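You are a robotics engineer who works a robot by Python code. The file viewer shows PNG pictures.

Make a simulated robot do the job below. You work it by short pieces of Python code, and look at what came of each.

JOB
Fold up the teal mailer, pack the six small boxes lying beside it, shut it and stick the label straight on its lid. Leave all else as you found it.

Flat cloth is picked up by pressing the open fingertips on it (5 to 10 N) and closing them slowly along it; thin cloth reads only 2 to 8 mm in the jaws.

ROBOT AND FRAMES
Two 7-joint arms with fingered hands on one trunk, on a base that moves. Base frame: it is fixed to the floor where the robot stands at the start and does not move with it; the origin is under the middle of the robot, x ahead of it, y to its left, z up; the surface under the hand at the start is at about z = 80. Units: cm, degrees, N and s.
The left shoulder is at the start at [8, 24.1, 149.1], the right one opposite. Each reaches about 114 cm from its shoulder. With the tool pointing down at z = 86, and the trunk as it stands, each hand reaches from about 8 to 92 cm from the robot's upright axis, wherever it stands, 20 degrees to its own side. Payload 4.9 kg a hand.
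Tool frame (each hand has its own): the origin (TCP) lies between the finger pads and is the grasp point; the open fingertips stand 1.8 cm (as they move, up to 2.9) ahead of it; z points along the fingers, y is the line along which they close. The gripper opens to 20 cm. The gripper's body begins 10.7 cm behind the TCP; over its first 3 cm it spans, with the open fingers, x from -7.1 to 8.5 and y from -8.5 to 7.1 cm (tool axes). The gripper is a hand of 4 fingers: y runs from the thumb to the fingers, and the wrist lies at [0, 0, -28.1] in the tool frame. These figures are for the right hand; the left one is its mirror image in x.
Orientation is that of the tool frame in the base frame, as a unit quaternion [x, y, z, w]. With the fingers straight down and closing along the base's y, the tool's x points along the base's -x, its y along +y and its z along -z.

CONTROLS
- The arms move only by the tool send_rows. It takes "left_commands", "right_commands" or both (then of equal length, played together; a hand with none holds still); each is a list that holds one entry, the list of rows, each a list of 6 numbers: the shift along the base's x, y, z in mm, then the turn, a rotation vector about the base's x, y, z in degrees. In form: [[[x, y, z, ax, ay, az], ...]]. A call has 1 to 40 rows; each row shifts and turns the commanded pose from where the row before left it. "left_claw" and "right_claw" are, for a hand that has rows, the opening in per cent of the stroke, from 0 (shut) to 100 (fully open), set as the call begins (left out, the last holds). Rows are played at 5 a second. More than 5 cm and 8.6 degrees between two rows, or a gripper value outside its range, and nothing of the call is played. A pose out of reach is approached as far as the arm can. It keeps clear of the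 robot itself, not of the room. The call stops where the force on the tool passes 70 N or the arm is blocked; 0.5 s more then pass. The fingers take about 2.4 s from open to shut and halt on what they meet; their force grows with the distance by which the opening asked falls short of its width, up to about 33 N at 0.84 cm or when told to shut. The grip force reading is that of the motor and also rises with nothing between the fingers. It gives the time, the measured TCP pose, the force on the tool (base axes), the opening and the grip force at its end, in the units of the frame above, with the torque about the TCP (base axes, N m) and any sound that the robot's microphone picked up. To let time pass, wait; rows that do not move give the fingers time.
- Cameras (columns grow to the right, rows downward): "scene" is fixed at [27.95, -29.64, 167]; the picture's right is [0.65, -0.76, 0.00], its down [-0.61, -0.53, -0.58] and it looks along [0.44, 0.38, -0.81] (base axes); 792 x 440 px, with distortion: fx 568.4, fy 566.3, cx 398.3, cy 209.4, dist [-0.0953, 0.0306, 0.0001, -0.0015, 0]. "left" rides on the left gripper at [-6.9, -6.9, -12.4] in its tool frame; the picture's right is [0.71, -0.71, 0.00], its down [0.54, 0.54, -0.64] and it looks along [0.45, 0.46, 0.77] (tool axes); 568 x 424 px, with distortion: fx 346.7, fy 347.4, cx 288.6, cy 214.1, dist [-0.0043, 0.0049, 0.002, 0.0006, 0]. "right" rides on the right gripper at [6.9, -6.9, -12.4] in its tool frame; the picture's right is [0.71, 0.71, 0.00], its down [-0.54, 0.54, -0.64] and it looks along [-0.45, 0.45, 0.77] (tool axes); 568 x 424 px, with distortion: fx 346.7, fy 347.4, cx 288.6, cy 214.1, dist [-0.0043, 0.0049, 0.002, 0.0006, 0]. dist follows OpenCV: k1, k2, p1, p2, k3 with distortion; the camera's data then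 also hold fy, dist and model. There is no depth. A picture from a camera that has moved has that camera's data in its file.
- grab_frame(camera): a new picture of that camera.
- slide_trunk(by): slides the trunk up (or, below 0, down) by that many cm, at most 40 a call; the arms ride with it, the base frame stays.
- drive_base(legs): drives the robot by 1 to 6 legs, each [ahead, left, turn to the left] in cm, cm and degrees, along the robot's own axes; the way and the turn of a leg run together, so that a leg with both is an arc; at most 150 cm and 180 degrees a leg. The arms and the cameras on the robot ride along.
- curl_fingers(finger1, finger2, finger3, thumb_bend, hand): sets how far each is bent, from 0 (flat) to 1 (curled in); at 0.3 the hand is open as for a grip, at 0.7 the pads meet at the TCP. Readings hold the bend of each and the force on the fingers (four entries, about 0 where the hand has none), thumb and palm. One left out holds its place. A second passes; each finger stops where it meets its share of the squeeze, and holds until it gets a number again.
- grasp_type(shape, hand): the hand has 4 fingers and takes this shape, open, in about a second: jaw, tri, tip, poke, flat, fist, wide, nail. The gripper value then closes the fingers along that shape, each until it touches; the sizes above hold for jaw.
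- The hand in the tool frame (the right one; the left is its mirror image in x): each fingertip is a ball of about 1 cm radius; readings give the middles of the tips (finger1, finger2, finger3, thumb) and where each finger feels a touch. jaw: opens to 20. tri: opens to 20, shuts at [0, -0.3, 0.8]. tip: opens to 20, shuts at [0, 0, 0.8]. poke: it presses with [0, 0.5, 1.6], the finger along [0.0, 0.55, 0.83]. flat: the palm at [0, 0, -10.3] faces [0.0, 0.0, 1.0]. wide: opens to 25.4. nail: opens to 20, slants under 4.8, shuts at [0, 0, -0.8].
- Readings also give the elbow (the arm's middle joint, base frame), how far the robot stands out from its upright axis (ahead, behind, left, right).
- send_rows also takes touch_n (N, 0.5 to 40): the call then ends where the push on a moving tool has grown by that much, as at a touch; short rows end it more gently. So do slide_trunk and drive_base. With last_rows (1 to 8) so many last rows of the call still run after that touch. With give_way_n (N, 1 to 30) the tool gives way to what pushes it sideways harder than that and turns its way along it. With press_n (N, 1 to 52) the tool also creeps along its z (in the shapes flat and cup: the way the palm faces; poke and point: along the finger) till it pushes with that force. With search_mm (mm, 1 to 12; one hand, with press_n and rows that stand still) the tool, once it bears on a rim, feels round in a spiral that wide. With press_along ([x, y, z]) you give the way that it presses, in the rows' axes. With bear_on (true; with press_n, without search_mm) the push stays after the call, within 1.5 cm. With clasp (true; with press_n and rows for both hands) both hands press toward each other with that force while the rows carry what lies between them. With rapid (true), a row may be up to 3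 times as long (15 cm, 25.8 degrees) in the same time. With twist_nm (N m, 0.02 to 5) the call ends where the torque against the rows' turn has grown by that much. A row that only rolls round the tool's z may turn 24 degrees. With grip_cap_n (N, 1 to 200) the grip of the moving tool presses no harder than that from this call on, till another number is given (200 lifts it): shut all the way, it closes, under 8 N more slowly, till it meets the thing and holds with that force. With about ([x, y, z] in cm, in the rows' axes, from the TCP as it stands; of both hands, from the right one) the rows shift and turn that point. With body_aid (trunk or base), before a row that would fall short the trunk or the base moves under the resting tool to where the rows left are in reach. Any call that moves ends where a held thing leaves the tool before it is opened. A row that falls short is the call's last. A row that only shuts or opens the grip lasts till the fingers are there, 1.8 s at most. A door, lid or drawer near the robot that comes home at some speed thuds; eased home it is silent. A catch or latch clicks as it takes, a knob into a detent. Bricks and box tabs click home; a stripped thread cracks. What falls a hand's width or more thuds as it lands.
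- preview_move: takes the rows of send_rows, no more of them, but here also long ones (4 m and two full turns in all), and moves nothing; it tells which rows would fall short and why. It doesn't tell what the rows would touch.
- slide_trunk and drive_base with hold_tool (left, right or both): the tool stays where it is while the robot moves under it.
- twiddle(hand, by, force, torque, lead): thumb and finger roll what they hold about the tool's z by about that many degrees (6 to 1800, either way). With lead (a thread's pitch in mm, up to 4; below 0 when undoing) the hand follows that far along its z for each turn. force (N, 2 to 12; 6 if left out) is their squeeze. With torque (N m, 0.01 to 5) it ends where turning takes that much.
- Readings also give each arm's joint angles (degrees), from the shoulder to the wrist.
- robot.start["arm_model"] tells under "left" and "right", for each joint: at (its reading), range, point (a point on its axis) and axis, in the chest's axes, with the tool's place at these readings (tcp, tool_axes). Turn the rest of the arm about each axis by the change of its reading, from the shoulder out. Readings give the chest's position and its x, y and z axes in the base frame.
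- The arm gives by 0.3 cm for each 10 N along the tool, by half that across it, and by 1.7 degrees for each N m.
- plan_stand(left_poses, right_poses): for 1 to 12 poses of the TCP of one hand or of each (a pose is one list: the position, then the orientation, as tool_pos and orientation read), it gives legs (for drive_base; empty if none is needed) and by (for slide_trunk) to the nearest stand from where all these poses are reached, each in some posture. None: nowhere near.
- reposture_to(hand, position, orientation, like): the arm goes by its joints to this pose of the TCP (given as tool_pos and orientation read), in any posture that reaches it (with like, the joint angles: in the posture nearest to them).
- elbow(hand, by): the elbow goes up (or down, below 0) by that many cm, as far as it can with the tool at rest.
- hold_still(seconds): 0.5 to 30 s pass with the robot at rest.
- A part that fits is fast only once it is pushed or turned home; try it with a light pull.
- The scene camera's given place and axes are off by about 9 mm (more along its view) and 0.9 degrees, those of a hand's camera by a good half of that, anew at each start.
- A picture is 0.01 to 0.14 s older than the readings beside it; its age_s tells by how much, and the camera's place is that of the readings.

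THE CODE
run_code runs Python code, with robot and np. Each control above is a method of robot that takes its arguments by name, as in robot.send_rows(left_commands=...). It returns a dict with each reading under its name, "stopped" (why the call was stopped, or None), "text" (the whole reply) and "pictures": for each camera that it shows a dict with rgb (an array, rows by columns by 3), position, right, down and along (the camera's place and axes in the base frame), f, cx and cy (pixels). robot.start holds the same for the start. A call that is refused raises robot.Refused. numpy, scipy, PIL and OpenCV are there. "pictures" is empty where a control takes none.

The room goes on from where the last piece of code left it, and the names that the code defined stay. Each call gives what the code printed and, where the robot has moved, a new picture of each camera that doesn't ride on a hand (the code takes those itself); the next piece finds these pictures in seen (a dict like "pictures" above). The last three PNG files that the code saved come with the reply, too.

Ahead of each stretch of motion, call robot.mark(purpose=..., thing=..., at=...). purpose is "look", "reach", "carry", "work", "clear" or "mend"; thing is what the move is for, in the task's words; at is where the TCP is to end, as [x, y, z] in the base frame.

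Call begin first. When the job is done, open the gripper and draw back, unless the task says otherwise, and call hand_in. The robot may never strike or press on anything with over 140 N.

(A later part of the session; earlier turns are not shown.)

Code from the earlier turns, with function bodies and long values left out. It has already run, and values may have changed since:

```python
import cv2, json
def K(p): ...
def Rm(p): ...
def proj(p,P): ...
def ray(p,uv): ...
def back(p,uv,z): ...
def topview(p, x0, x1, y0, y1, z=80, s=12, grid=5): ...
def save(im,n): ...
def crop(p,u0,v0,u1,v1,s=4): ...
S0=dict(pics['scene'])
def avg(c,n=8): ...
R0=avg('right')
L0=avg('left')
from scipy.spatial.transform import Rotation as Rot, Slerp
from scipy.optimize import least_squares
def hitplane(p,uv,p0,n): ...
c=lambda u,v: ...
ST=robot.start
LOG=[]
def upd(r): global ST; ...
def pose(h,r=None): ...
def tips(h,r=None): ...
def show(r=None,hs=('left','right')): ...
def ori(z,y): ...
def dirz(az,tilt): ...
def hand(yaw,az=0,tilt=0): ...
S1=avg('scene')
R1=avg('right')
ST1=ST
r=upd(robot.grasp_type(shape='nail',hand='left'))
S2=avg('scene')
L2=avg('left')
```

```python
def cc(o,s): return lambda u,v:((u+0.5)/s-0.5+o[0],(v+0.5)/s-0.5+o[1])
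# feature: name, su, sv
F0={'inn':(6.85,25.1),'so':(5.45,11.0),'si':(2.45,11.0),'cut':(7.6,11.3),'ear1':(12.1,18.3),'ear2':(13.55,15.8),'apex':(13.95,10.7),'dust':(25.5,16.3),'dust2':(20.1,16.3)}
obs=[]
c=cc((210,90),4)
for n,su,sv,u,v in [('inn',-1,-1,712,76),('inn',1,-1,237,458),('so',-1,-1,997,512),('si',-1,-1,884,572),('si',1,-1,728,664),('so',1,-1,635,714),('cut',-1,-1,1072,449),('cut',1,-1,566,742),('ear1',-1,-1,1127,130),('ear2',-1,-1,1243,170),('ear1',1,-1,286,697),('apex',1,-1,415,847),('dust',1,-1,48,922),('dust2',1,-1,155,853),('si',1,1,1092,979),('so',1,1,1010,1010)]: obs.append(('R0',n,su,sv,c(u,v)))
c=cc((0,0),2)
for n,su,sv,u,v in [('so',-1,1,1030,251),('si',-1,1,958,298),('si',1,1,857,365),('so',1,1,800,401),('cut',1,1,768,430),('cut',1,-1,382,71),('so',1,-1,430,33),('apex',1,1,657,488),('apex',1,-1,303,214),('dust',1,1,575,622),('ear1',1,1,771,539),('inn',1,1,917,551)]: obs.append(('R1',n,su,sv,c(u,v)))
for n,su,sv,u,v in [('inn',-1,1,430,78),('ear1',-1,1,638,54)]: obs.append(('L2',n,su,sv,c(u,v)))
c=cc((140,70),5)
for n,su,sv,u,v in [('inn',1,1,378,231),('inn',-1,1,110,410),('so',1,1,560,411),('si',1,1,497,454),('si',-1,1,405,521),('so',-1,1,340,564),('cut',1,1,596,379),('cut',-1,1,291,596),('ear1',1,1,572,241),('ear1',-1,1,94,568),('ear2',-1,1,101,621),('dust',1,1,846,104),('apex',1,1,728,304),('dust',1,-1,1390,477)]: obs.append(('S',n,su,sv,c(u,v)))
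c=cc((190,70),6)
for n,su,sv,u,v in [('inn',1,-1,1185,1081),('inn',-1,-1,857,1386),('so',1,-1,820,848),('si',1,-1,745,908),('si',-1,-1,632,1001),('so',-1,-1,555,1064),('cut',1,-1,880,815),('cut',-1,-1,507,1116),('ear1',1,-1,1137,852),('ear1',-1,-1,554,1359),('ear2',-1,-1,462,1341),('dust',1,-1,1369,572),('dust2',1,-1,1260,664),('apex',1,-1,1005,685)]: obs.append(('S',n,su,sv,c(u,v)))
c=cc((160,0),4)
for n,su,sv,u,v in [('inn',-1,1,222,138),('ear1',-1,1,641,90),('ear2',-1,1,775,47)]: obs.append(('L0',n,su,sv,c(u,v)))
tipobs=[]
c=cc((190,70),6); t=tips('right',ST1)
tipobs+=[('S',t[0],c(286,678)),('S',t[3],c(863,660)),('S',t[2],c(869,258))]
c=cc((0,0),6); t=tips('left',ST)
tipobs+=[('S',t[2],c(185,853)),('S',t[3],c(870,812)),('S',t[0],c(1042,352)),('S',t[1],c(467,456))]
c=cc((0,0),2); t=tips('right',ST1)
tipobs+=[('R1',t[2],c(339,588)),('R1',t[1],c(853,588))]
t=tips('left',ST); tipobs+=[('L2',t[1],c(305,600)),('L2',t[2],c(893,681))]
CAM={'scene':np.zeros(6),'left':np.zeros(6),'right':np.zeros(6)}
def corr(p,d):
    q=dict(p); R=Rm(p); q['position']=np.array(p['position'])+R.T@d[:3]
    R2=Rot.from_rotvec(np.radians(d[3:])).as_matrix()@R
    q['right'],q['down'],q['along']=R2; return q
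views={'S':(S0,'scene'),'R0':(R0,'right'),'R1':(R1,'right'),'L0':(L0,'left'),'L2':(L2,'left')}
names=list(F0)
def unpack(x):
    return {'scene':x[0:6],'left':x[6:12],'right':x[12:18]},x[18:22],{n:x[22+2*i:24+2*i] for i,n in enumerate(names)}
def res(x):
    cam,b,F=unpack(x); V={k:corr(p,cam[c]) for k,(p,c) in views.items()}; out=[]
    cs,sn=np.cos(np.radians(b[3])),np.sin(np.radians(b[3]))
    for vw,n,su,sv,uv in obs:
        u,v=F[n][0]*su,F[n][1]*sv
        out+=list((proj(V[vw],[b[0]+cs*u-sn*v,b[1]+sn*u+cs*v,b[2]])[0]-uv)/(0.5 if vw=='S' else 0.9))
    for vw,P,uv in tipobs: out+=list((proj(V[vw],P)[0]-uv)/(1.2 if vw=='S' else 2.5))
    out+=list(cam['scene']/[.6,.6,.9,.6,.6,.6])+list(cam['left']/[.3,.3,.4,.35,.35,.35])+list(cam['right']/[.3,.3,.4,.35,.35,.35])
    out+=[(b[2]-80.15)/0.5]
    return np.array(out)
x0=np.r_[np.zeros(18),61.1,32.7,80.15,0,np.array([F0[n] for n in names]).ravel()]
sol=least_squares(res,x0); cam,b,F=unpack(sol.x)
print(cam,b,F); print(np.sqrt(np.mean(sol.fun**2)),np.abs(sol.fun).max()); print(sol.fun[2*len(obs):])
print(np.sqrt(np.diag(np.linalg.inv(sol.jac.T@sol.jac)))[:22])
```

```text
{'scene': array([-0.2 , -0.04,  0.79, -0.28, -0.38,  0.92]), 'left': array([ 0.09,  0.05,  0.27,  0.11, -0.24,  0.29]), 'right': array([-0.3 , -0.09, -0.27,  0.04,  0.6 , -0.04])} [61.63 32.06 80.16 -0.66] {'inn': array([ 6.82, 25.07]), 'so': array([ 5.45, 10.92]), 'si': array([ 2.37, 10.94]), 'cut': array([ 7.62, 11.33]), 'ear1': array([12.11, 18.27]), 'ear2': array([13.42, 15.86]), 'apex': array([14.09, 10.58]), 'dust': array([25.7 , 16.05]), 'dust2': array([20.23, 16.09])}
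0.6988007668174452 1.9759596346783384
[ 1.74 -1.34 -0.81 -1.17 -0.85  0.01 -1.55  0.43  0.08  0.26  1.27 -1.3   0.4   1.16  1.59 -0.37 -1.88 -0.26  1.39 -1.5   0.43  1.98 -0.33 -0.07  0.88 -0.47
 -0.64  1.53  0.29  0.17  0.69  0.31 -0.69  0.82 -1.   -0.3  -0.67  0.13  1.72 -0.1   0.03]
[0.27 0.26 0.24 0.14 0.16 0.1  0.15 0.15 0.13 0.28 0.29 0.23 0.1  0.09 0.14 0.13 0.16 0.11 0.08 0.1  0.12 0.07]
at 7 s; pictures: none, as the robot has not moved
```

```python
CAM=cam
def grab(c,n=3): return corr(avg(c,n),CAM[c])
# ---------- box model (mid-plane coordinates) ----------
BX=dict(x=61.63,y=32.06,z=80.08,yaw=-0.66)
A0=dict(front=0,back=0,lid=0,tuck=0,dustL=0,dustR=0,eFL=0,eFR=0,eBL=0,eBR=0,sL=0,sR=0,r1L=0,r1R=0,r2L=0,r2R=0)
ANG=dict(A0)
HU,HV,HE,HF,HB,HS,RIM,HI,LL,LV,TK=7.4,11.5,11.25,6.4,6.55,6.6,0.55,6.42,14.4,10.5,5.9
def panels_def():
    P={}
    P['base']=(None,None,None,[(-HU,-HV),(HU,-HV),(HU,HV),(-HU,HV)])
    P['front']=('base',(-HU,0),(0,1),[(-HU,-HE),(-HU,HE),(-HU-HF,HE),(-HU-HF,-HE)])
    P['back']=('base',(HU,0),(0,-1),[(HU,-HE),(HU,HE),(HU+HB,HE),(HU+HB,-HE)])
    u1=HU+HB; u2=u1+LL
    P['lid']=('back',(u1,0),(0,-1),[(u1,-LV),(u1,LV),(u2,LV),(u2,-LV)])
    P['tuck']=('lid',(u2,0),(0,-1),[(u2,-10.15),(u2,10.15),(u2+TK-1.6,10.15),(u2+TK-.45,9.7),(u2+TK,8.5),(u2+TK,-8.5),(u2+TK-.45,-9.7),(u2+TK-1.6,-10.15)])
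    for s,n in((1,'L'),(-1,'R')):
        P['dust'+n]=('lid',(0,s*LV),(s,0),[(u1+.1,s*LV),(u1+.75,s*12.2),(u1+2.2,s*13.8),(u1+4,s*15.05),(20.2,s*16.08),(25.7,s*16.05),(u2-.7,s*LV)])
        for su,m in((-1,'F'),(1,'B')):
            P['e'+m+n]=('front' if su<0 else 'back',(0,s*HE),(s,0),[(su*7.7,s*HE),(su*7.7,s*17.8),(su*8.2,s*18.27),(su*12.11,s*18.27),(su*13.42,s*15.86),(su*13.7,s*HE)])
        v1=HV+HS; v2=v1+RIM; v3=v2+HI
        P['s'+n]=('base',(0,s*HV),(s,0),[(-7.5,s*HV),(7.5,s*HV),(7.5,s*v1),(-7.5,s*v1)])
        P['r1'+n]=('s'+n,(0,s*v1),(s,0),[(-7.1,s*v1),(7.1,s*v1),(7.1,s*v2),(-7.1,s*v2)])
        P['r2'+n]=('r1'+n,(0,s*v2),(s,0),[(-7.1,s*v2),(7.1,s*v2),(6.82,s*v3),(-6.82,s*v3)])
    return P
PAN=panels_def()
def frames(A=None,B=None):
    A=A or ANG; B=B or BX; Fm={}
    for n,(par,p0,ax,poly) in PAN.items():
        if par is None:
            Fm[n]=(Rot.from_euler('z',B['yaw'],degrees=True).as_matrix(),np.array([B['x'],B['y'],B['z']]))
        else:
            Rp,tp=Fm[par]; Rl=Rot.from_rotvec(np.array([ax[0],ax[1],0.])*np.radians(A[n])).as_matrix(); q=np.array([p0[0],p0[1],0.])
            Fm[n]=(Rp@Rl,tp+Rp@(q-Rl@q))
    return Fm
def bpt(n,u,v,w=0,A=None,B=None):
    R,t=frames(A,B)[n]; return R@np.array([u,v,w],float)+t
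def bw(u,v,h,B=None):
    B=B or BX; a=np.radians(B['yaw']); return np.array([B['x']+np.cos(a)*u-np.sin(a)*v,B['y']+np.sin(a)*u+np.cos(a)*v,TZ+h])
TZ=80.0
def overlay(p,box=None,s=2,A=None,B=None,only=None,pts=None):
    h,w=p['rgb'].shape[:2]; box=box or (0,0,w,h); im=crop(p,*box,s).copy(); Fm=frames(A,B)
    f=lambda uv:((uv-np.array(box[:2])+0.5)*s-0.5)
    for n,(par,p0,ax,poly) in PAN.items():
        if only is not None and n not in only: continue
        R,t=Fm[n]; Q=np.c_[np.array(poly,float),np.zeros(len(poly))]@R.T+t
        for i in range(len(Q)):
            seg=proj(p,np.linspace(Q[i],Q[(i+1)%len(Q)],12))
            for a,b in zip(seg[:-1],seg[1:]):
                if a[0]>-5e3 and b[0]>-5e3: cv2.line(im,tuple((f(a)*16).astype(int)),tuple((f(b)*16).astype(int)),(255,60,60),1,cv2.LINE_AA,4)
    if pts is not None:
        for a in proj(p,pts):
            if a[0]>-5e3: cv2.circle(im,tuple(f(a).round().astype(int)),4,(255,255,0),1)
    return im
# ---------- hand model ----------
KR,KZ,L1,L2_,L3=5.2,-11.3,7.0,3.9,2.5
def finger_rz(r,z,a3):
    # a3: slant of the last link, inward positive (deg)
    d=np.array([r+L3*np.sin(np.radians(a3)),z-L3*np.cos(np.radians(a3))]); k=np.array([KR,KZ]); e=d-k; D=min(np.linalg.norm(e),L1+L2_-1e-6)
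    a=np.arctan2(e[0],e[1])+np.arccos((L1**2+D**2-L2_**2)/(2*L1*D))
    return [k,k+L1*np.array([np.sin(a),np.cos(a)]),d,np.array([r,z])]
def hand_spheres(h,shape,w):
    m=-1 if h=='left' else 1
    dirs=[np.array([m,0.]),np.array([0,1.]),np.array([-m,0.]),np.array([0,-1.])]; out=[]; lab=[]
    for i,d in enumerate(dirs):
        if callable(shape): ch=shape(i,w)
        elif shape=='jaw' or (shape=='tip' and i%2): ch=finger_rz(w/2+1,0.8,5)
        elif shape=='nail' and i%2: ch=finger_rz(w/2+1,-0.8,45) if w<4.9 else finger_rz(w/2+1,0.8,5)
        elif shape in('nail','tip'): ch=finger_rz(14.2,-1.05,-41.3)
        for j in range(3):
            for t in np.linspace(0,1,[6,4,3][j]):
                q=ch[j]*(1-t)+ch[j+1]*t; out.append([q[0]*d[0],q[0]*d[1],q[1],[1.25,1.15,1.05][j]]); lab.append('f%d.%d'%(i+1,j))
    for a in range(0,360,45): out.append([4.3*np.cos(np.radians(a)),4.3*np.sin(np.radians(a)),-13.3,2.8]); lab.append('body')
    out+=[[0,0,-16,5.5],[0,0,-22,3.8],[0,0,-28.1,5.8],[6.9*m,-6.9,-12.6,1.6]]; lab+=['body','neck','wrist','cam']
    return np.array(out),lab
def world_spheres(h,p,R,shape,w):
    S,lab=hand_spheres(h,shape,w); S=S.copy(); S[:,:3]=R.apply(S[:,:3])+p; return S,lab
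def hh_clear(a,b):
    D=np.linalg.norm(a[0][:,None,:3]-b[0][None,:,:3],axis=2)-a[0][:,3:4]-b[0][:,3]; i,j=np.unravel_index(D.argmin(),D.shape); return round(D[i,j],2),a[1][i],b[1][j]
def poly_dist(Q,poly):
    poly=np.array(poly,float); a=poly; b=np.roll(poly,-1,0); e=b-a
    t=np.clip(((Q[:,None,:2]-a)*e).sum(2)/(e*e).sum(1),0,1); d=np.linalg.norm(Q[:,None,:2]-(a+t[...,None]*e),axis=2).min(1)
    cr=e[:,0]*(Q[:,None,1]-a[:,1])-e[:,1]*(Q[:,None,0]-a[:,0]); ins=(cr>=0).all(1)|(cr<=0).all(1); d[ins]=0
    return np.hypot(d,Q[:,2])
def hb_clear(a,A=None,B=None,thr=1.0,skip=()):
    S,lab=a; Fm=frames(A,B); out={}
    for n,(par,p0,ax,poly) in PAN.items():
        R,t=Fm[n]; d=poly_dist((S[:,:3]-t)@R,poly)-S[:,3]-0.08
        for i in np.where(d<thr)[0]:
            if lab[i] in skip: continue
            k=n+':'+lab[i]; out[k]=min(out.get(k,9),round(float(d[i]),2))
    d=np.where(S[:,0]+S[:,3]*0.7>46.3,S[:,2]-S[:,3]-TZ,9)
    for i in np.where(d<thr)[0]:
        if lab[i] in skip: continue
        k='table:'+lab[i]; out[k]=min(out.get(k,9),round(float(d[i]),2))
    return out
# ---------- paths ----------
from scipy.interpolate import PchipInterpolator
CMD={h:pose(h) for h in('left','right')}
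def path(start,wps,n=None,step=3.0,astep=7.0,ease=True):
    """smooth path through waypoints (p,R); returns list of poses"""
    W=[start]+list(wps); P=np.array([w[0] for w in W],float); Rs=Rot.concatenate([w[1] for w in W])
    d=np.maximum(np.linalg.norm(np.diff(P,axis=0),axis=1)/step,np.degrees((Rs[1:]*Rs[:-1].inv()).magnitude())/astep)+1e-6
    s=np.r_[0,np.cumsum(d)]; n=n or max(1,int(np.ceil(s[-1]*(1.12 if ease else 1)))+(1 if ease else 0))
    t=np.arange(1,n+1)/n
    if ease and n>=4:
        v=np.ones(n); v[0]=.55; v[-1]=.4; v[-2]=.8; t=np.cumsum(v)/v.sum()
    t=np.clip(t*s[-1],0,s[-1])
    Pp=PchipInterpolator(s,P,axis=0)(t); Rr=Slerp(s,Rs)(t)
    return [(Pp[i],Rr[i]) for i in range(n)]
def rows_of(start,ps):
    rows=[]; p,R=start
    for q,Q in ps:
        rows.append([round(float(v),3) for v in np.r_[(np.array(q)-p)*10,np.degrees((Q*R.inv()).as_rotvec())]]); p,R=np.array(q),Q
    return rows
def kw_of(L,Rr):
    kw={}; n=max(len(L or []),len(Rr or []))
    for h,ps in(('left',L),('right',Rr)):
        if ps: kw[h+'_commands']=[rows_of(CMD[h],list(ps)+[ps[-1]]*(n-len(ps)))]
    return kw
def prev(L=None,Rr=None):
    r=robot.preview_move(**kw_of(L,Rr)); print(r['text'][:900]); return r
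def run(L=None,Rr=None,lw=None,rw=None,quiet=False,**k):
    kw=kw_of(L,Rr)
    if lw is not None: kw['left_claw']=lw*5
    if rw is not None: kw['right_claw']=rw*5
    r=upd(robot.send_rows(**kw,**k))
    for h,ps in(('left',L),('right',Rr)):
        if ps:
            CMD[h]=(np.array(ps[-1][0],float),ps[-1][1]); p,R=pose(h)
            e=p-CMD[h][0]; ea=np.degrees((R*CMD[h][1].inv()).as_rotvec())
            if not quiet: print(h,'err',e,ea)
            if r['stopped'] or 'press_n' in k: CMD[h]=(p,R)
    if not quiet: show(r,[h for h,ps in(('left',L),('right',Rr)) if ps])
    return r
# ---------- arm model ----------
AM=robot.start['arm_model']
def fk(h,q,chest=None):
    m=AM[h]; R=np.eye(3); t=np.zeros(3); pts=[]
    for i in range(7):
        a=np.array(m['axis'][i]); p0=np.array(m['point'][i]); pts.append(R@p0+t)
        Rl=Rot.from_rotvec(a/np.linalg.norm(a)*np.radians(q[i]-m['at'][i])).as_matrix(); t=t+R@(p0-Rl@p0); R=R@Rl
    c=np.array(ST['chest position'] if chest is None else chest); Ca=np.array(ST['chest axes']).T
    return Ca@(R@np.array(m['tcp'])+t)+c,Ca@R@np.array(m['tool_axes']).T,np.array(pts)@Ca.T+c
def ik(h,p,R,q0=None,chest=None):
    q0=np.array(ST[h+'_joint angles'] if q0 is None else q0,float); rg=np.array(AM[h]['range']); q0=np.clip(q0,rg[:,0]+.1,rg[:,1]-.1)
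    def f(q):
        a,B,_=fk(h,q,chest); return np.r_[a-p,np.degrees(Rot.from_matrix(B@R.as_matrix().T).as_rotvec())*.5,(q-q0)*0.002]
    s=least_squares(f,q0,bounds=(rg[:,0],rg[:,1])); return s.x,np.linalg.norm(s.fun[:6])
for h in('left','right'): print(fk(h,ST[h+'_joint angles'])[0],ST[h+'_tool_pos'],fk(h,ST[h+'_joint angles'])[2][3])
Lp=path(CMD['left'],[(np.array([46.5,52,94]),hand(35,0,6)),(np.array([48.2,42,85.0]),hand(0,0,10))],n=16)
Rp=path(CMD['right'],[(np.array([65.8,25.3,83.2]),hand(135))],n=12); Rp+=[Rp[-1]]*4
for i,(a,b) in enumerate(zip(Lp,Rp)):
    w=20-(i+1)*0.2/2.4*20
    sa=world_spheres('left',*a,'nail',max(w,4.4)); sb=world_spheres('right',*b,'jaw',max(w,6))
    print(i,hh_clear(sa,sb),hb_clear(sa),hb_clear(sb))
prev(Lp,Rp)
save(overlay(corr(S1,CAM['scene']),(140,70,430,310),5),'a.png')
```

```text
[49.2  54.24 99.81] [49.47, 54.57, 99.6] [ 18.84  78.39 113.1 ]
[66.6  28.64 94.03] [66.85, 28.77, 93.76] [ 29.97  15.02 108.04]
0 (np.float64(13.88), 'f1.2', 'f2.1') {} {}
1 (np.float64(12.92), 'f1.2', 'f2.0') {} {}
2 (np.float64(11.99), 'f1.2', 'f2.0') {} {}
3 (np.float64(11.34), 'f1.2', 'f2.0') {} {}
4 (np.float64(10.92), 'f1.2', 'f2.0') {} {}
5 (np.float64(10.72), 'f1.2', 'f2.0') {} {}
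6 (np.float64(10.68), 'f1.2', 'f2.0') {} {}
7 (np.float64(10.69), 'f1.2', 'f2.0') {} {}
8 (np.float64(10.58), 'f1.2', 'f2.0') {} {}
9 (np.float64(10.41), 'f1.2', 'f2.0') {} {}
10 (np.float64(9.93), 'f1.2', 'f2.0') {} {}
11 (np.float64(9.37), 'f1.2', 'f2.0') {} {}
12 (np.float64(9.07), 'f1.2', 'f2.0') {} {}
13 (np.float64(9.43), 'f1.2', 'f2.0') {} {}
14 (np.float64(10.32), 'f1.2', 'f2.0') {} {}
15 (np.float64(10.84), 'f1.1', 'f2.0') {} {}
every row is in reach
left fingertips at the last pose, as now bent (base frame): [[47.9, 27.7, 86.0], [59.1, 41.9, 86.1], [47.9, 56.1, 86.0], [37.4, 41.9, 82.3]]
right fingertips at the last pose, as now bent (base frame): [[57.9, 17.5, 82.4], [57.9, 33.0, 82.5], [73.3, 33.0, 82.5], [73.4, 17.5, 82.5]]
at 7 s; pictures: scene, a.png
```

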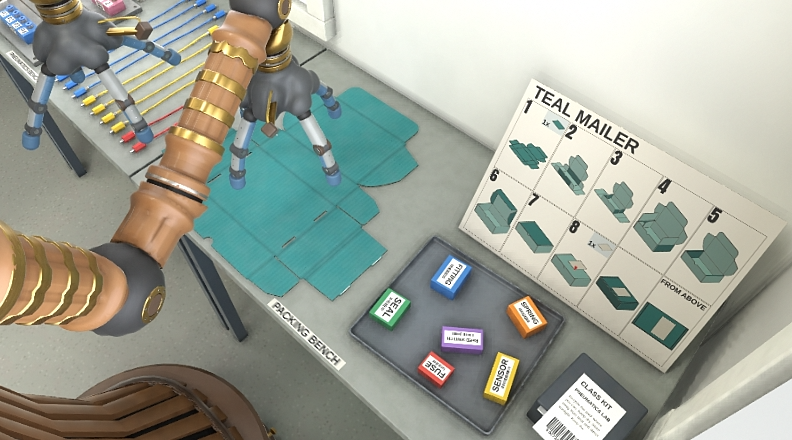

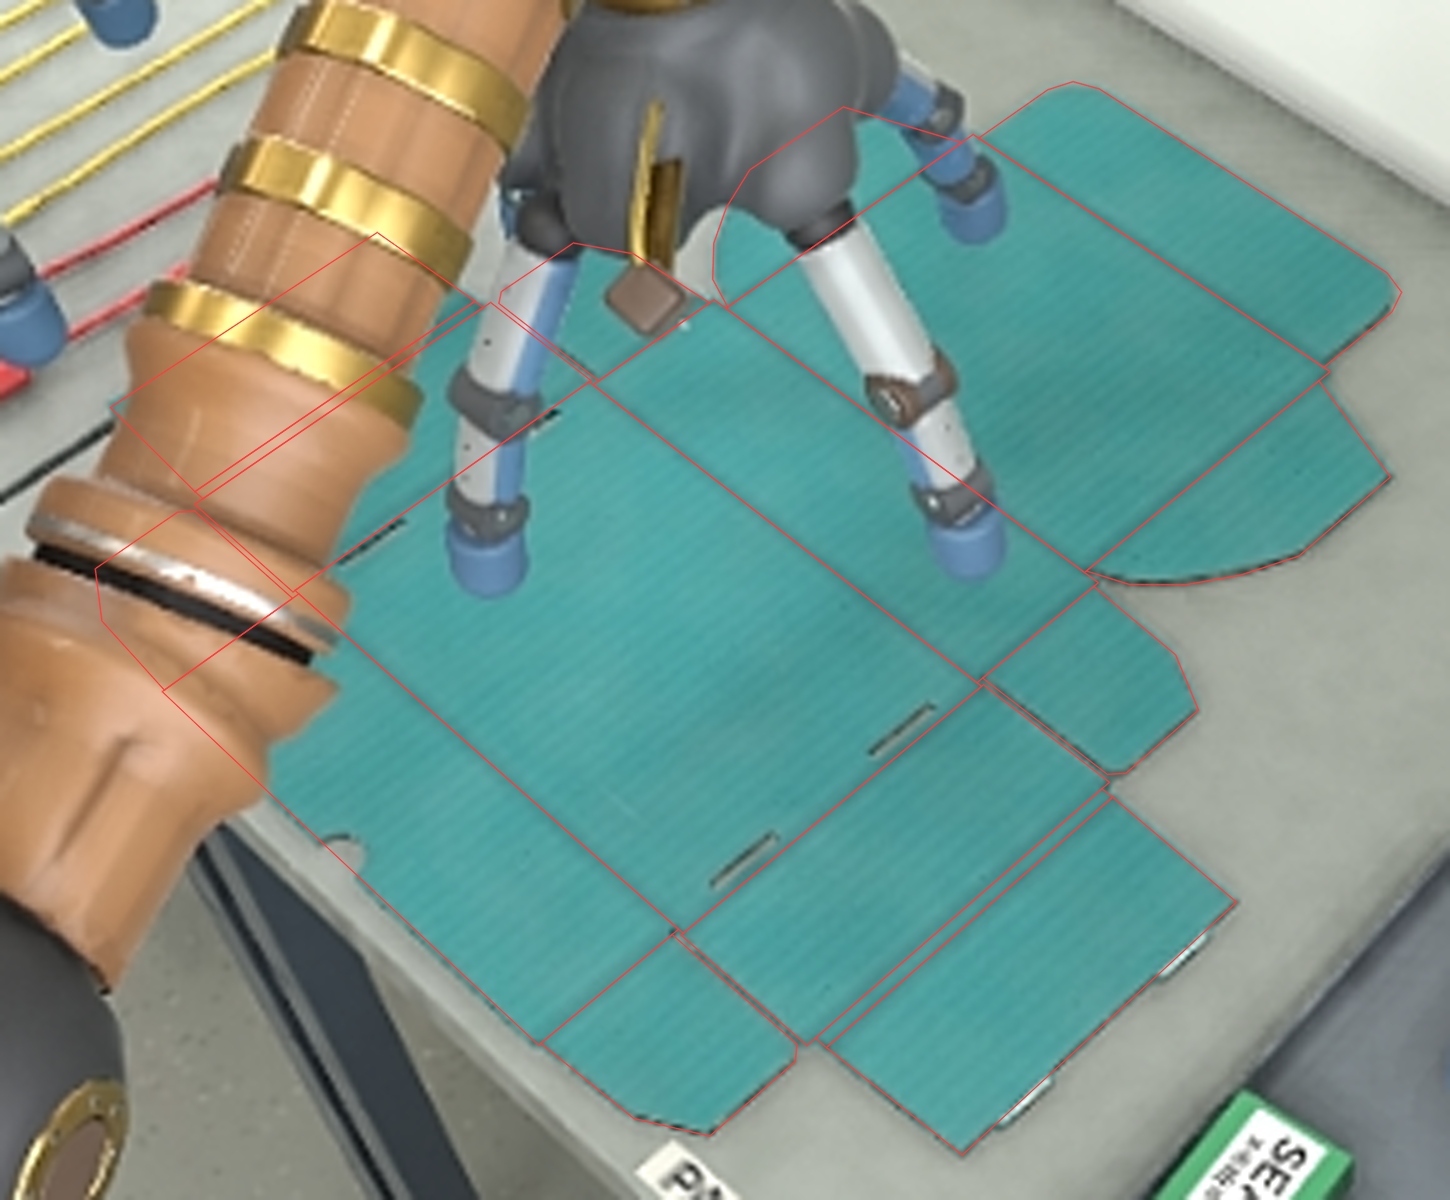

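```python
Lp=path(CMD['left'],[(np.array([48.5,50,93]),hand(35,0,6)),(np.array([49.6,42,83.2]),hand(0,0,10))],n=16)
Rp=path(CMD['right'],[(np.array([65.6,25.3,82.8]),hand(135))],n=14)
robot.mark(purpose='reach',thing='base and front wall of the teal mailer',at=[49.6,42,83.2])
r=run(Lp,Rp,lw=4.2,rw=6)
print(r['left_fingertips'],r['left_bend'],r['right_fingertips'])
S3,L3_,R3=grab('scene'),grab('left'),grab('right')
save(overlay(L3_,s=2,pts=tips('left')),'a.png'); save(overlay(R3,s=2,pts=np.r_[tips('left'),tips('right')]),'b.png'); save(crop(S3,100,60,400,310,4),'c.png')
```

```text
left err [-0.11 -0.01  0.08] [-0.01 -0.06  0.08]
right err [-0.16 -0.1  -0.13] [0.02 0.26 0.03]
t 11.9 stopped: None
left pos [49.49 41.99 83.28] z [ 0.17  0.   -0.98] y [0.98 0.   0.17] F [-0.1, -0.1, -1.3] w 4.14 nail ff [0.0, 0.0, 0.0, 0.0, 0.1, 0.0]
   q [-90.3, -34.6, 43.3, 123.0, 14.6, -90.0, 54.9] elb [19.23, 74.74, 110.82] tips [[49.31, 27.33, 84.56], [52.31, 41.99, 84.6], [49.28, 56.64, 84.57], [46.35, 41.95, 83.42]]
right pos [65.44 25.2  82.67] z [-0.  0. -1.] y [-0.71  0.71  0.  ] F [-0.2, 0.0, -0.2] w 6.1 jaw ff [0.1, 0.0, 0.0, 0.0, 0.0, 0.0]
   q [-38.2, 11.2, 17.1, 91.8, -3.2, -102.5, -114.7] elb [26.75, 10.52, 106.23] tips [[62.6, 22.48, 81.85], [62.67, 27.96, 81.89], [68.21, 27.95, 81.87], [68.22, 22.35, 81.89]]
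  + left joints allow a turn about the tool's z of [240.0, -150.0]
  + right joints allow a turn about the tool's z of [340.0, -60.0]
[[-14.66, 0.02, -1.29], [0.0, 3.01, -0.81], [14.65, 0.04, -1.3], [-0.04, -3.07, -0.69]] [0.0, 0.67, 0.0, 0.56] [[3.93, 0.08, 0.83], [0.0, 3.91, 0.79], [-3.91, -0.02, 0.79], [0.05, -3.98, 0.77]]
at 12 s; pictures: scene, a.png, b.png, c.png
```

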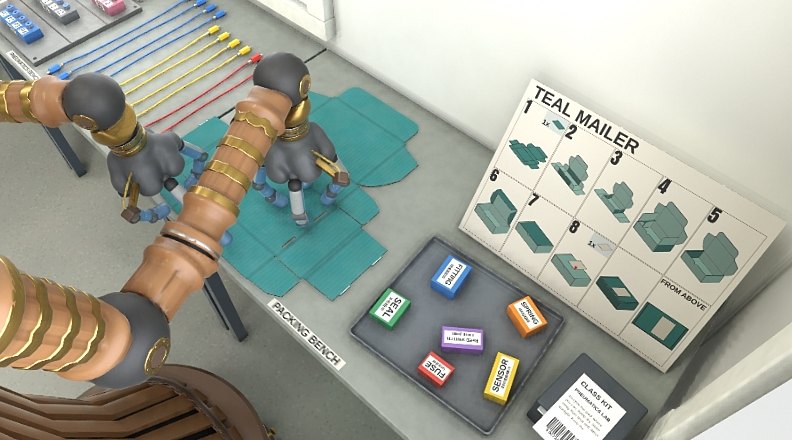

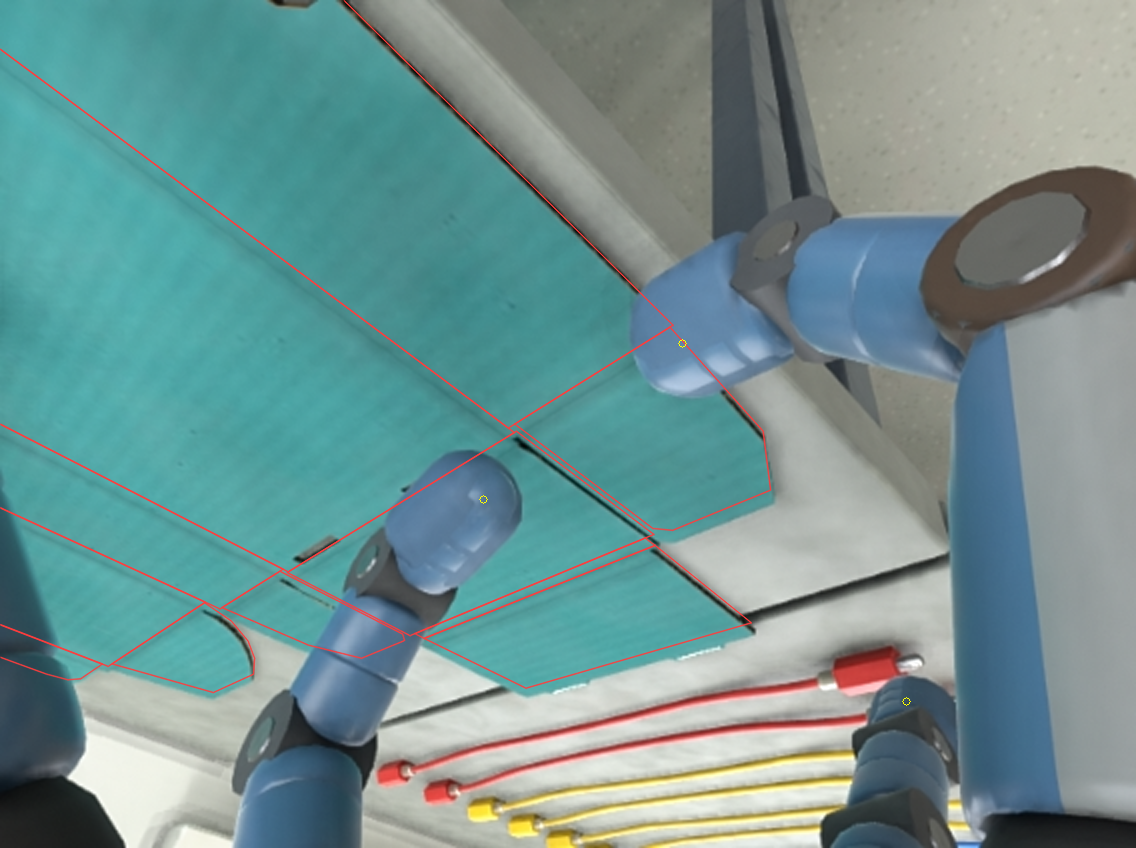

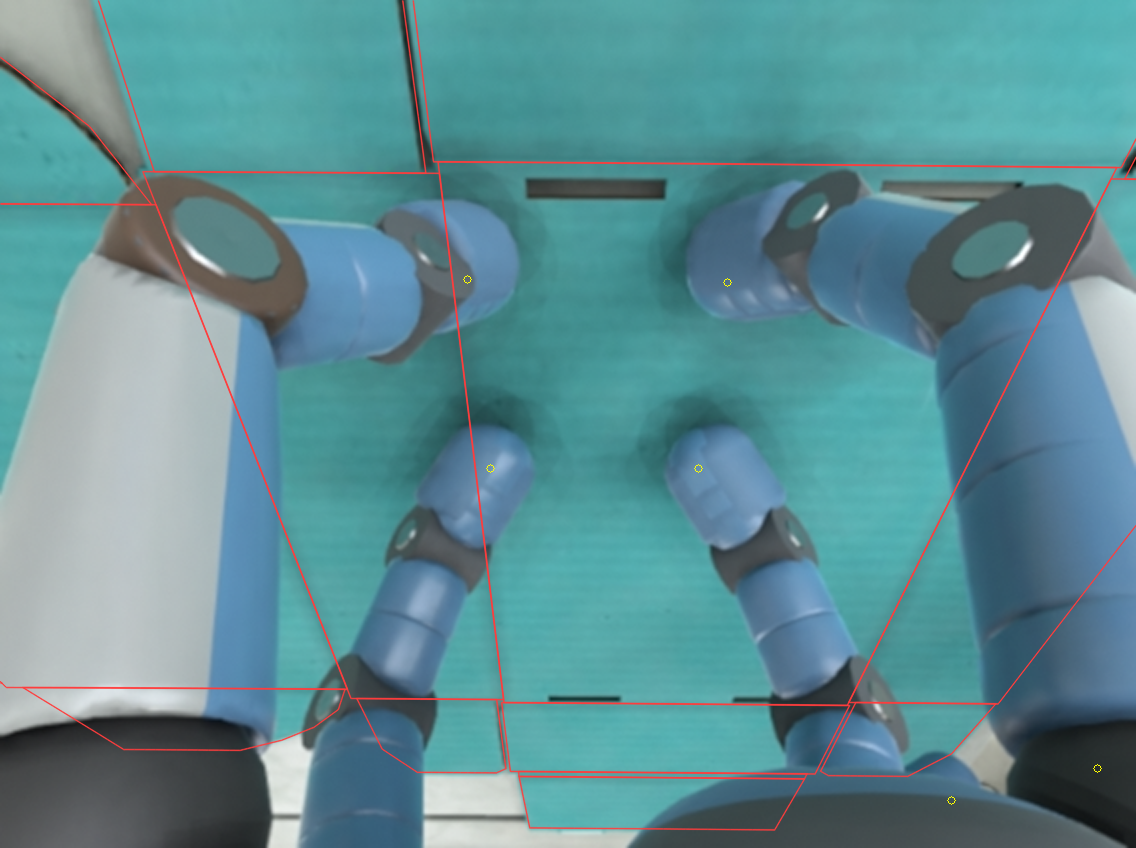

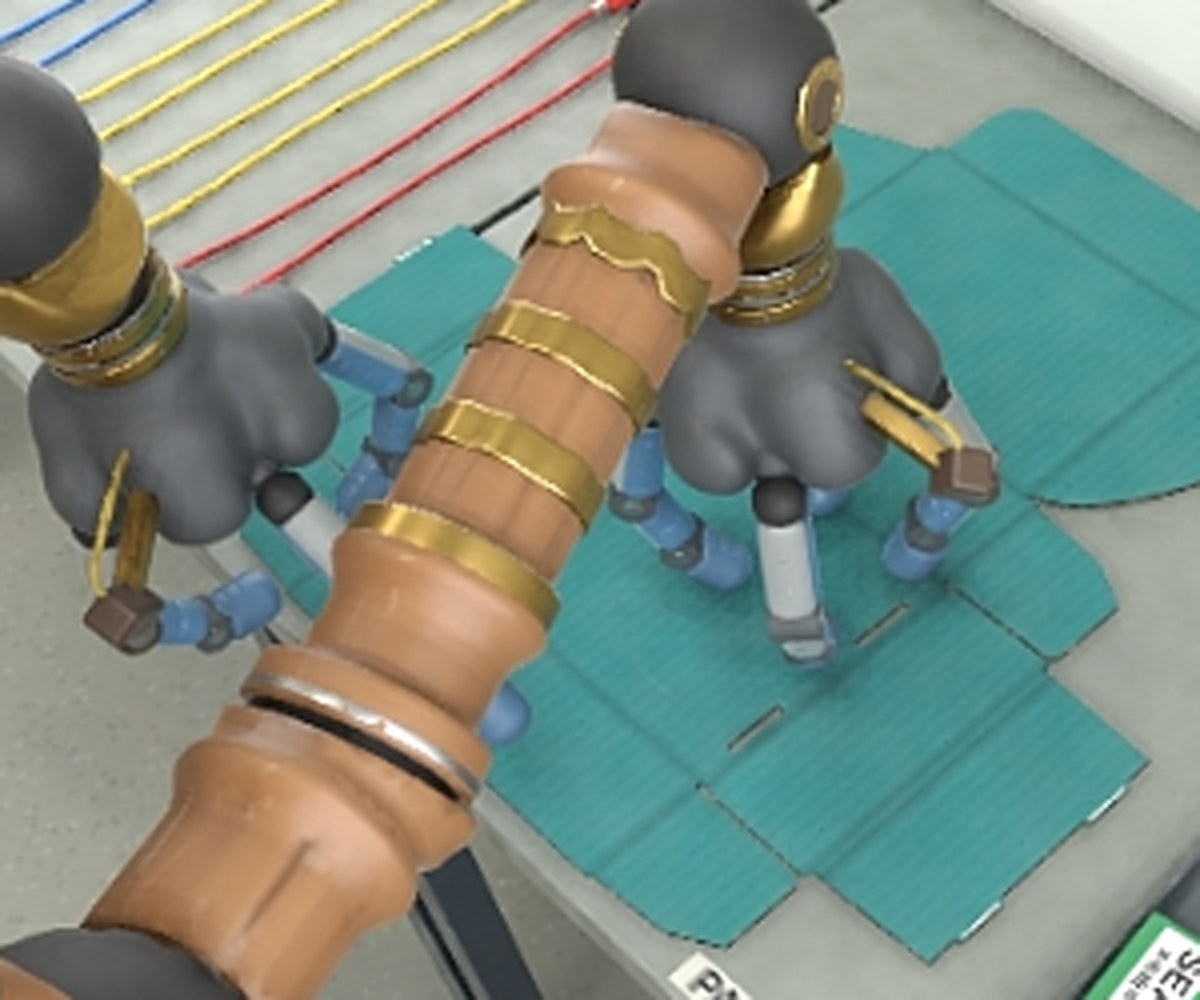

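```python
def toolpts(h,p,uv,axis,off,r=None):
    T,R=pose(h,r); n=R.apply(axis); return R.inv().apply(hitplane(p,uv,T+n*off,n)-T)
c=cc((0,0),2)
print('nail joints',toolpts('left',L3_,[c(1022,240),c(775,241),c(260,738),c(370,563)],[1,0,0],-1.2))
print('jaw joints',toolpts('right',R3,[c(226,238),c(430,250)],[1,0,0],1.2),toolpts('right',R3,[c(993,250),c(808,208)],[0,1,0],-1.2))
robot.mark(purpose='work',thing='base of the teal mailer (hold down)',at=[65.5,25.2,81.9])
p,R=CMD['right']
r=run(Rr=[(p+[0,0,-0.35],R),(p+[0,0,-0.6],R),(p+[0,0,-0.6],R)],press_n=12,bear_on=True)
print(r['text'][-400:])
robot.mark(purpose='reach',thing='front wall of the teal mailer',at=[49.7,42,81])
p,R=CMD['left']
r=run(L=[(p+[0.1,0,-d],R) for d in (0.7,1.3,1.6,1.8,2.0,2.2,2.4,2.6,2.8,3.0)],touch_n=2.0)
print(r['text'][:1500])
L4=grab('left'); save(overlay(L4,(200,80,440,290),5,pts=tips('left')),'a.png')
```

```text
nail joints [[-1.2  -8.03 -5.25]
 [-1.2  -5.74 -1.87]
 [-1.2   8.24 -5.17]
 [-1.2   5.38 -2.07]]
jaw joints [[ 1.2  -7.76 -4.76]
 [ 1.2  -5.35 -1.56]] [[ 7.69 -1.2  -5.02]
 [ 6.21 -1.2  -1.25]]
right err [ 0.04 -0.06 -0.24] [-0.17 -0.19  0.03]
t 13.0 stopped: None
right pos [65.64 25.24 81.96] z [ 0. -0. -1.] y [-0.71  0.71 -0.  ] F [3.0, -3.2, 11.4] w 6.09 jaw ff [0.1, 0.0, 0.0, 0.0, 11.5, 0.1]
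   q [-37.9, 11.3, 17.0, 90.6, -3.6, -101.2, -114.7] elb [26.82, 10.5, 106.04] tips [[63.32, 22.92, 81.47], [63.29, 27.51, 81.38], [67.89, 27.52, 81.45], [68.25, 22.62, 81.41]]
  + right_still pressing with 12
  + right_touch [None, None, None, [0.01, -3.88, 1.72]]
  + right joints allow a turn about the tool's z of [340.0, -60.0]
int angles: [-37.9, 11.3, 17.0, 90.6, -3.6, -101.2, -114.7]
right_elbow: [26.82, 10.5, 106.04]
right joints allow a turn about the tool's z of: [340.0, -60.0]
trunk travel left (down, up): [-50.9, 33.1]
robot x, y, heading: [8.06, 28.0, -0.4]
stands out: [64.9, 30.0, 56.0, 34.9]
chest position: [8.41, 28.14, 149.26]
chest axes: [[1.0, -0.0049, -0.0021], [0.0049, 1.0, -0.001], [0.0021, 0.001, 1.0]]
left err [-0.15 -0.13  0.48] [-0.01 -0.06  0.08]
t 15.5 stopped: stopped in row 10 (left hand): the force on the tool changed by as much as was asked; the commanded pose now lies on the row's line, as far along as the tool got
left pos [49.55 41.87 80.68] z [ 0.17  0.   -0.98] y [0.98 0.   0.17] F [-0.1, 0.1, 0.3] w 4.14 nail ff [0.0, 0.0, 0.0, 0.1, 0.3, 0.0]
   q [-89.7, -34.0, 41.9, 119.5, 13.7, -86.8, 54.5] elb [18.56, 74.5, 110.37] tips [[49.37, 27.21, 81.96], [52.37, 41.87, 82.0], [49.34, 56.52, 81.97], [46.37, 41.87, 80.92]]
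  + left_touch [None, None, None, [-0.06, -2.88, 0.22]]
  + right_still pressing with 12
  + right_touch [[3.99, 0.06, 1.99], [0.02, 4.02, 1.95], [-4.0, -0.07, 2.02], [0.22, -4.54, 2.04]]
  + left joints allow a turn about the tool's z of [240.0, -150.0]
  + stopped in row 10 (left hand) the force on the tool changed by as much as was asked; the commanded pose now lies on the row's line, as far along as the tool got
clock: 15.5
left_tool_pos: [49.55, 41.87, 80.68]
left_orientation: [0.704, 0.705, 0.062, 0.062]
left_wrist_force: [-0.1, 0.1, 0.3]
left_wrist_torque: [0.01, 0.03, 0.02]
left_grip_width: 4.14
left_grasp_force: 0.1
left_shape: nail
left_bend: [0.0, 0.67, 0.0, 0.57]
left_finger forces: [0.0, 0.0, 0.0, 0.1, 0.3, 0.0]
left_fingertips: [[-14.66, 0.02, -1.29], [0.0, 3.01, -0.81], [14.65, 0.04, -1.3], [0.0, -3.09, -0.79]]
left_touch: [-, -, -, [-0.06, -2.88, 0.22]]
left_joint angles: [-89.7, -34.0, 41.9, 119.5, 13.7, -86.8, 54.5]
left_elbow: [18.56, 74.5, 110.37]
right_tool_pos: [65.53, 25.35, 82.3]
right_orientation: [-0.383, 0.924, 0.0, 0.0]
right_wrist_force: [0.0, 0.7, 12.4]
right_still pressing with: 12
right_wrist_torque: [-0.05, -0.09, -0.03]
right_grip_width: 6.13
right_grasp_force: 0.0
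right_shape: jaw
right_bend: [0.57, 0.57, 0.57, 0.58]
right_finger forces: [1.2, 3.9, 1.4, 0.0, 5.5, 0.0]
right_fingertips: [[4.22, 0.02, 0.85], [0.03, 4.21, 0.89], [-4.2, 0.05, 0.89], [-0.03, -4.16, 0.99]]
right_touch: [[3.99, 0.06, 1.99], [0.02, 4.02, 1.95], [-4.0, -0.07, 2.02], [0.22, -4.54, 2.04]]
right_joint angles: [-38.0, 11.3, 16.9, 91.0, -3.3, -101.6, -114.6]
right_elbow: [26.79, 10.56, 106.18]
left joints allow a turn about the tool's z of: [240.0, -150.0]
trunk travel left (down, up): [-50.9, 33.1]
robot x, y, heading: [8.06, 28.0, -0.4]
stands out: [64.8, 30.0, 55.6, 34.9]
chest position: [8.37, 28.18, 149.27]
chest axes: [[1.0, -0.0048, -0.0019], [0.0048, 1.0, -0.0012], [0.0019, 0
at 16 s; pictures: scene, a.png
```

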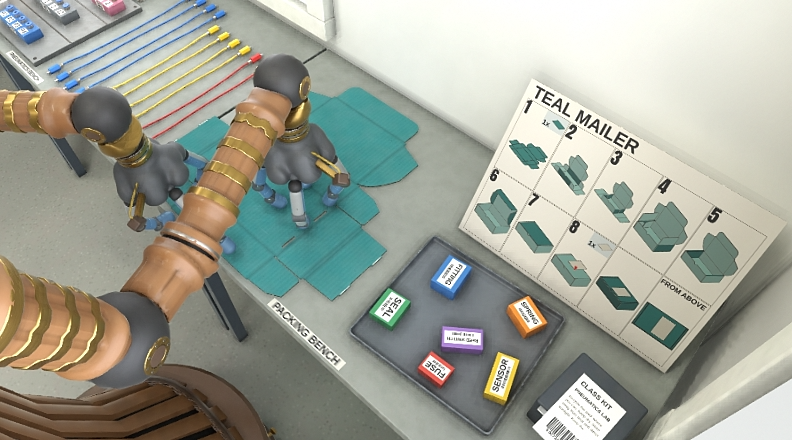

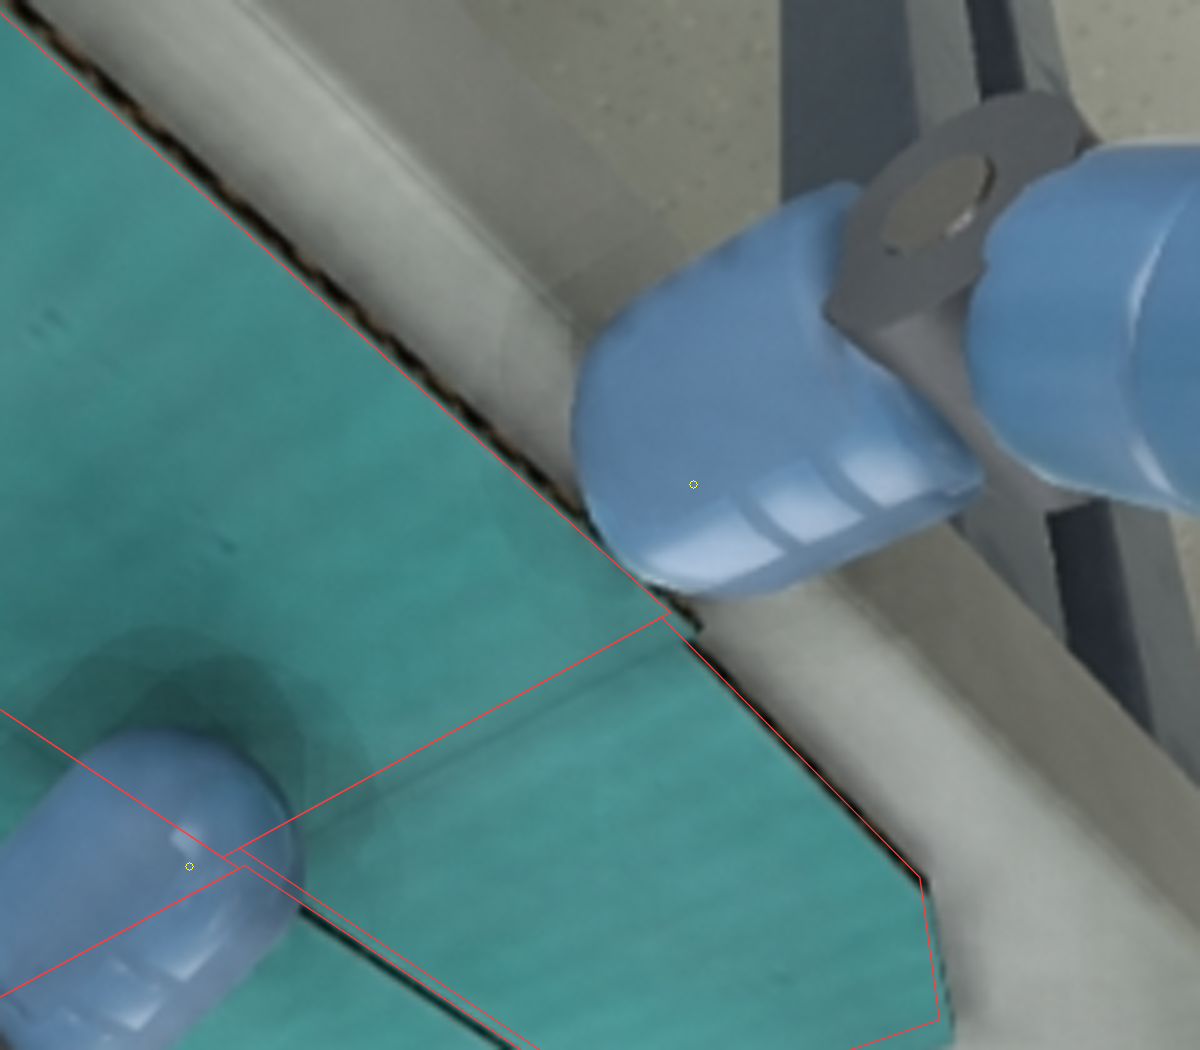

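```python
def touchw(h,r=None):
    r=r or ST; p,R=pose(h,r); return [None if t is None else (p+R.apply(t)).round(2).tolist() for t in r.get(h+'_touch',[])]
robot.mark(purpose='work',thing='front wall of the teal mailer',at=[50.9,41.9,80.9])
p,R=CMD['left']
r=run(L=[(p+[d,0,0.12],R) for d in (0.25,0.5,0.7,0.9,1.05,1.2,1.2)],press_n=3,press_along=[0,0,-1])
print(touchw('left'),r['left_fingertips'],r['left_wrist_torque'],touchw('right'))
L4=grab('left'); save(overlay(L4,(200,80,440,290),5,pts=tips('left')),'a.png')
```

```text
left err [-0.01 -0.06 -0.02] [0.08 0.24 0.01]
t 17.4 stopped: None
left pos [50.74 41.81 80.78] z [ 0.17  0.   -0.99] y [0.99 0.   0.17] F [-3.7, 1.8, 3.1] w 4.23 nail ff [0.0, 0.0, 0.0, 0.0, 6.0, 0.1]
   q [-90.3, -32.8, 44.1, 118.3, 14.3, -87.3, 52.6] elb [19.32, 73.72, 110.15] tips [[50.56, 27.15, 82.04], [53.57, 41.81, 82.09], [50.54, 56.46, 82.09], [47.43, 41.82, 81.08]]
  + left_touch [None, None, None, [-0.23, -2.99, 0.2]]
  + right_still pressing with 12
  + right_touch [[3.61, -0.17, 1.8], [0.08, 3.56, 1.89], [-3.66, -0.06, 1.9], [0.13, -4.13, 1.85]]
  + left joints allow a turn about the tool's z of [240.0, -150.0]
[None, None, None, [47.83, 41.58, 80.07]] [[-14.66, 0.02, -1.29], [0.0, 3.01, -0.81], [14.65, 0.04, -1.3], [0.02, -3.21, -0.86]] [0.01, 0.12, -0.03] [[63.15, 22.59, 80.42], [62.99, 27.72, 80.34], [68.2, 27.82, 80.34], [68.41, 22.26, 80.38]]
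at 18 s; pictures: scene, a.png
```

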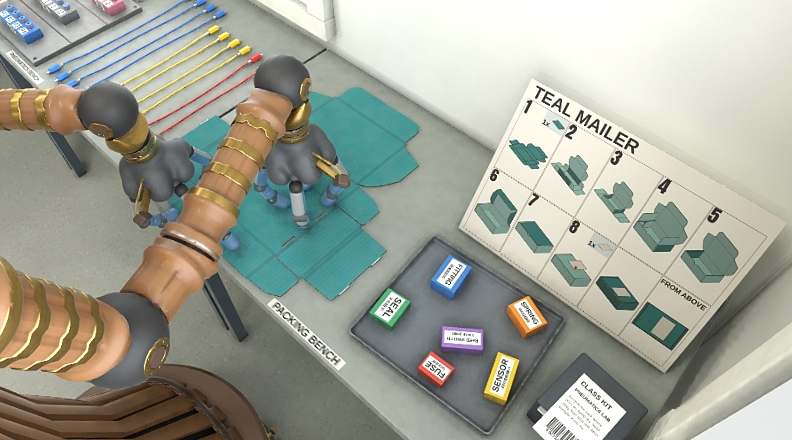

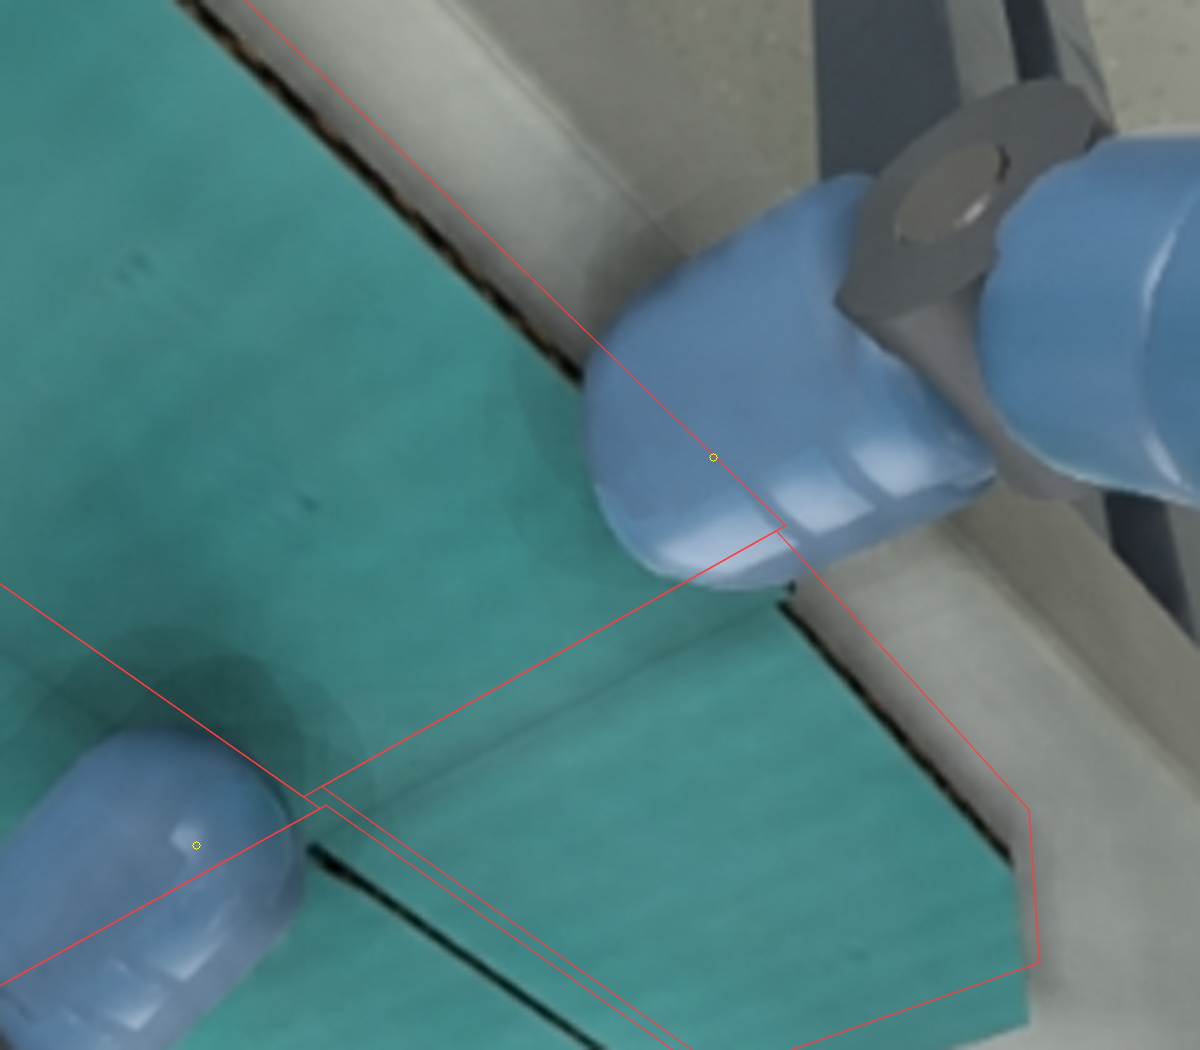

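```python
robot.mark(purpose='work',thing='front wall of the teal mailer',at=[51,41.9,81.4])
p,R=CMD['left']
r=run(L=[(p+[0.06+0.2*d,0,d],R) for d in (0.1,0.25,0.45,0.65)])
print(touchw('left'),r['left_fingertips'],r['left_wrist_torque'],touchw('right'))
L5=grab('left'); save(overlay(L5,(150,40,440,290),4,pts=tips('left')),'a.png')
```

```text
left err [ 0.09 -0.03 -0.22] [-0.08  0.08 -0.01]
t 18.8 stopped: None
left pos [51.02 41.78 81.21] z [ 0.17  0.   -0.99] y [0.99 0.   0.17] F [-0.5, 0.3, 0.0] w 4.15 nail ff [0.0, 0.0, 0.0, 0.0, 0.0, 0.1]
   q [-90.3, -32.5, 44.9, 118.7, 14.6, -88.1, 52.0] elb [19.27, 73.26, 109.74] tips [[50.84, 27.12, 82.49], [53.85, 41.78, 82.52], [50.82, 56.43, 82.5], [48.03, 41.76, 81.63]]
  + right_still pressing with 12
  + right_touch [[3.8, -0.05, 1.86], [0.34, 3.85, 1.95], [-3.81, 0.09, 1.89], [0.1, -4.15, 1.89]]
  + left joints allow a turn about the tool's z of [240.0, -150.0]
[] [[-14.66, 0.02, -1.29], [0.0, 3.01, -0.81], [14.65, 0.04, -1.3], [-0.02, -2.88, -0.92]] [0.01, -0.05, 0.01] [[62.96, 22.51, 80.42], [62.65, 27.72, 80.34], [68.25, 27.99, 80.41], [68.47, 22.22, 80.4]]
at 19 s; pictures: scene, a.png
```

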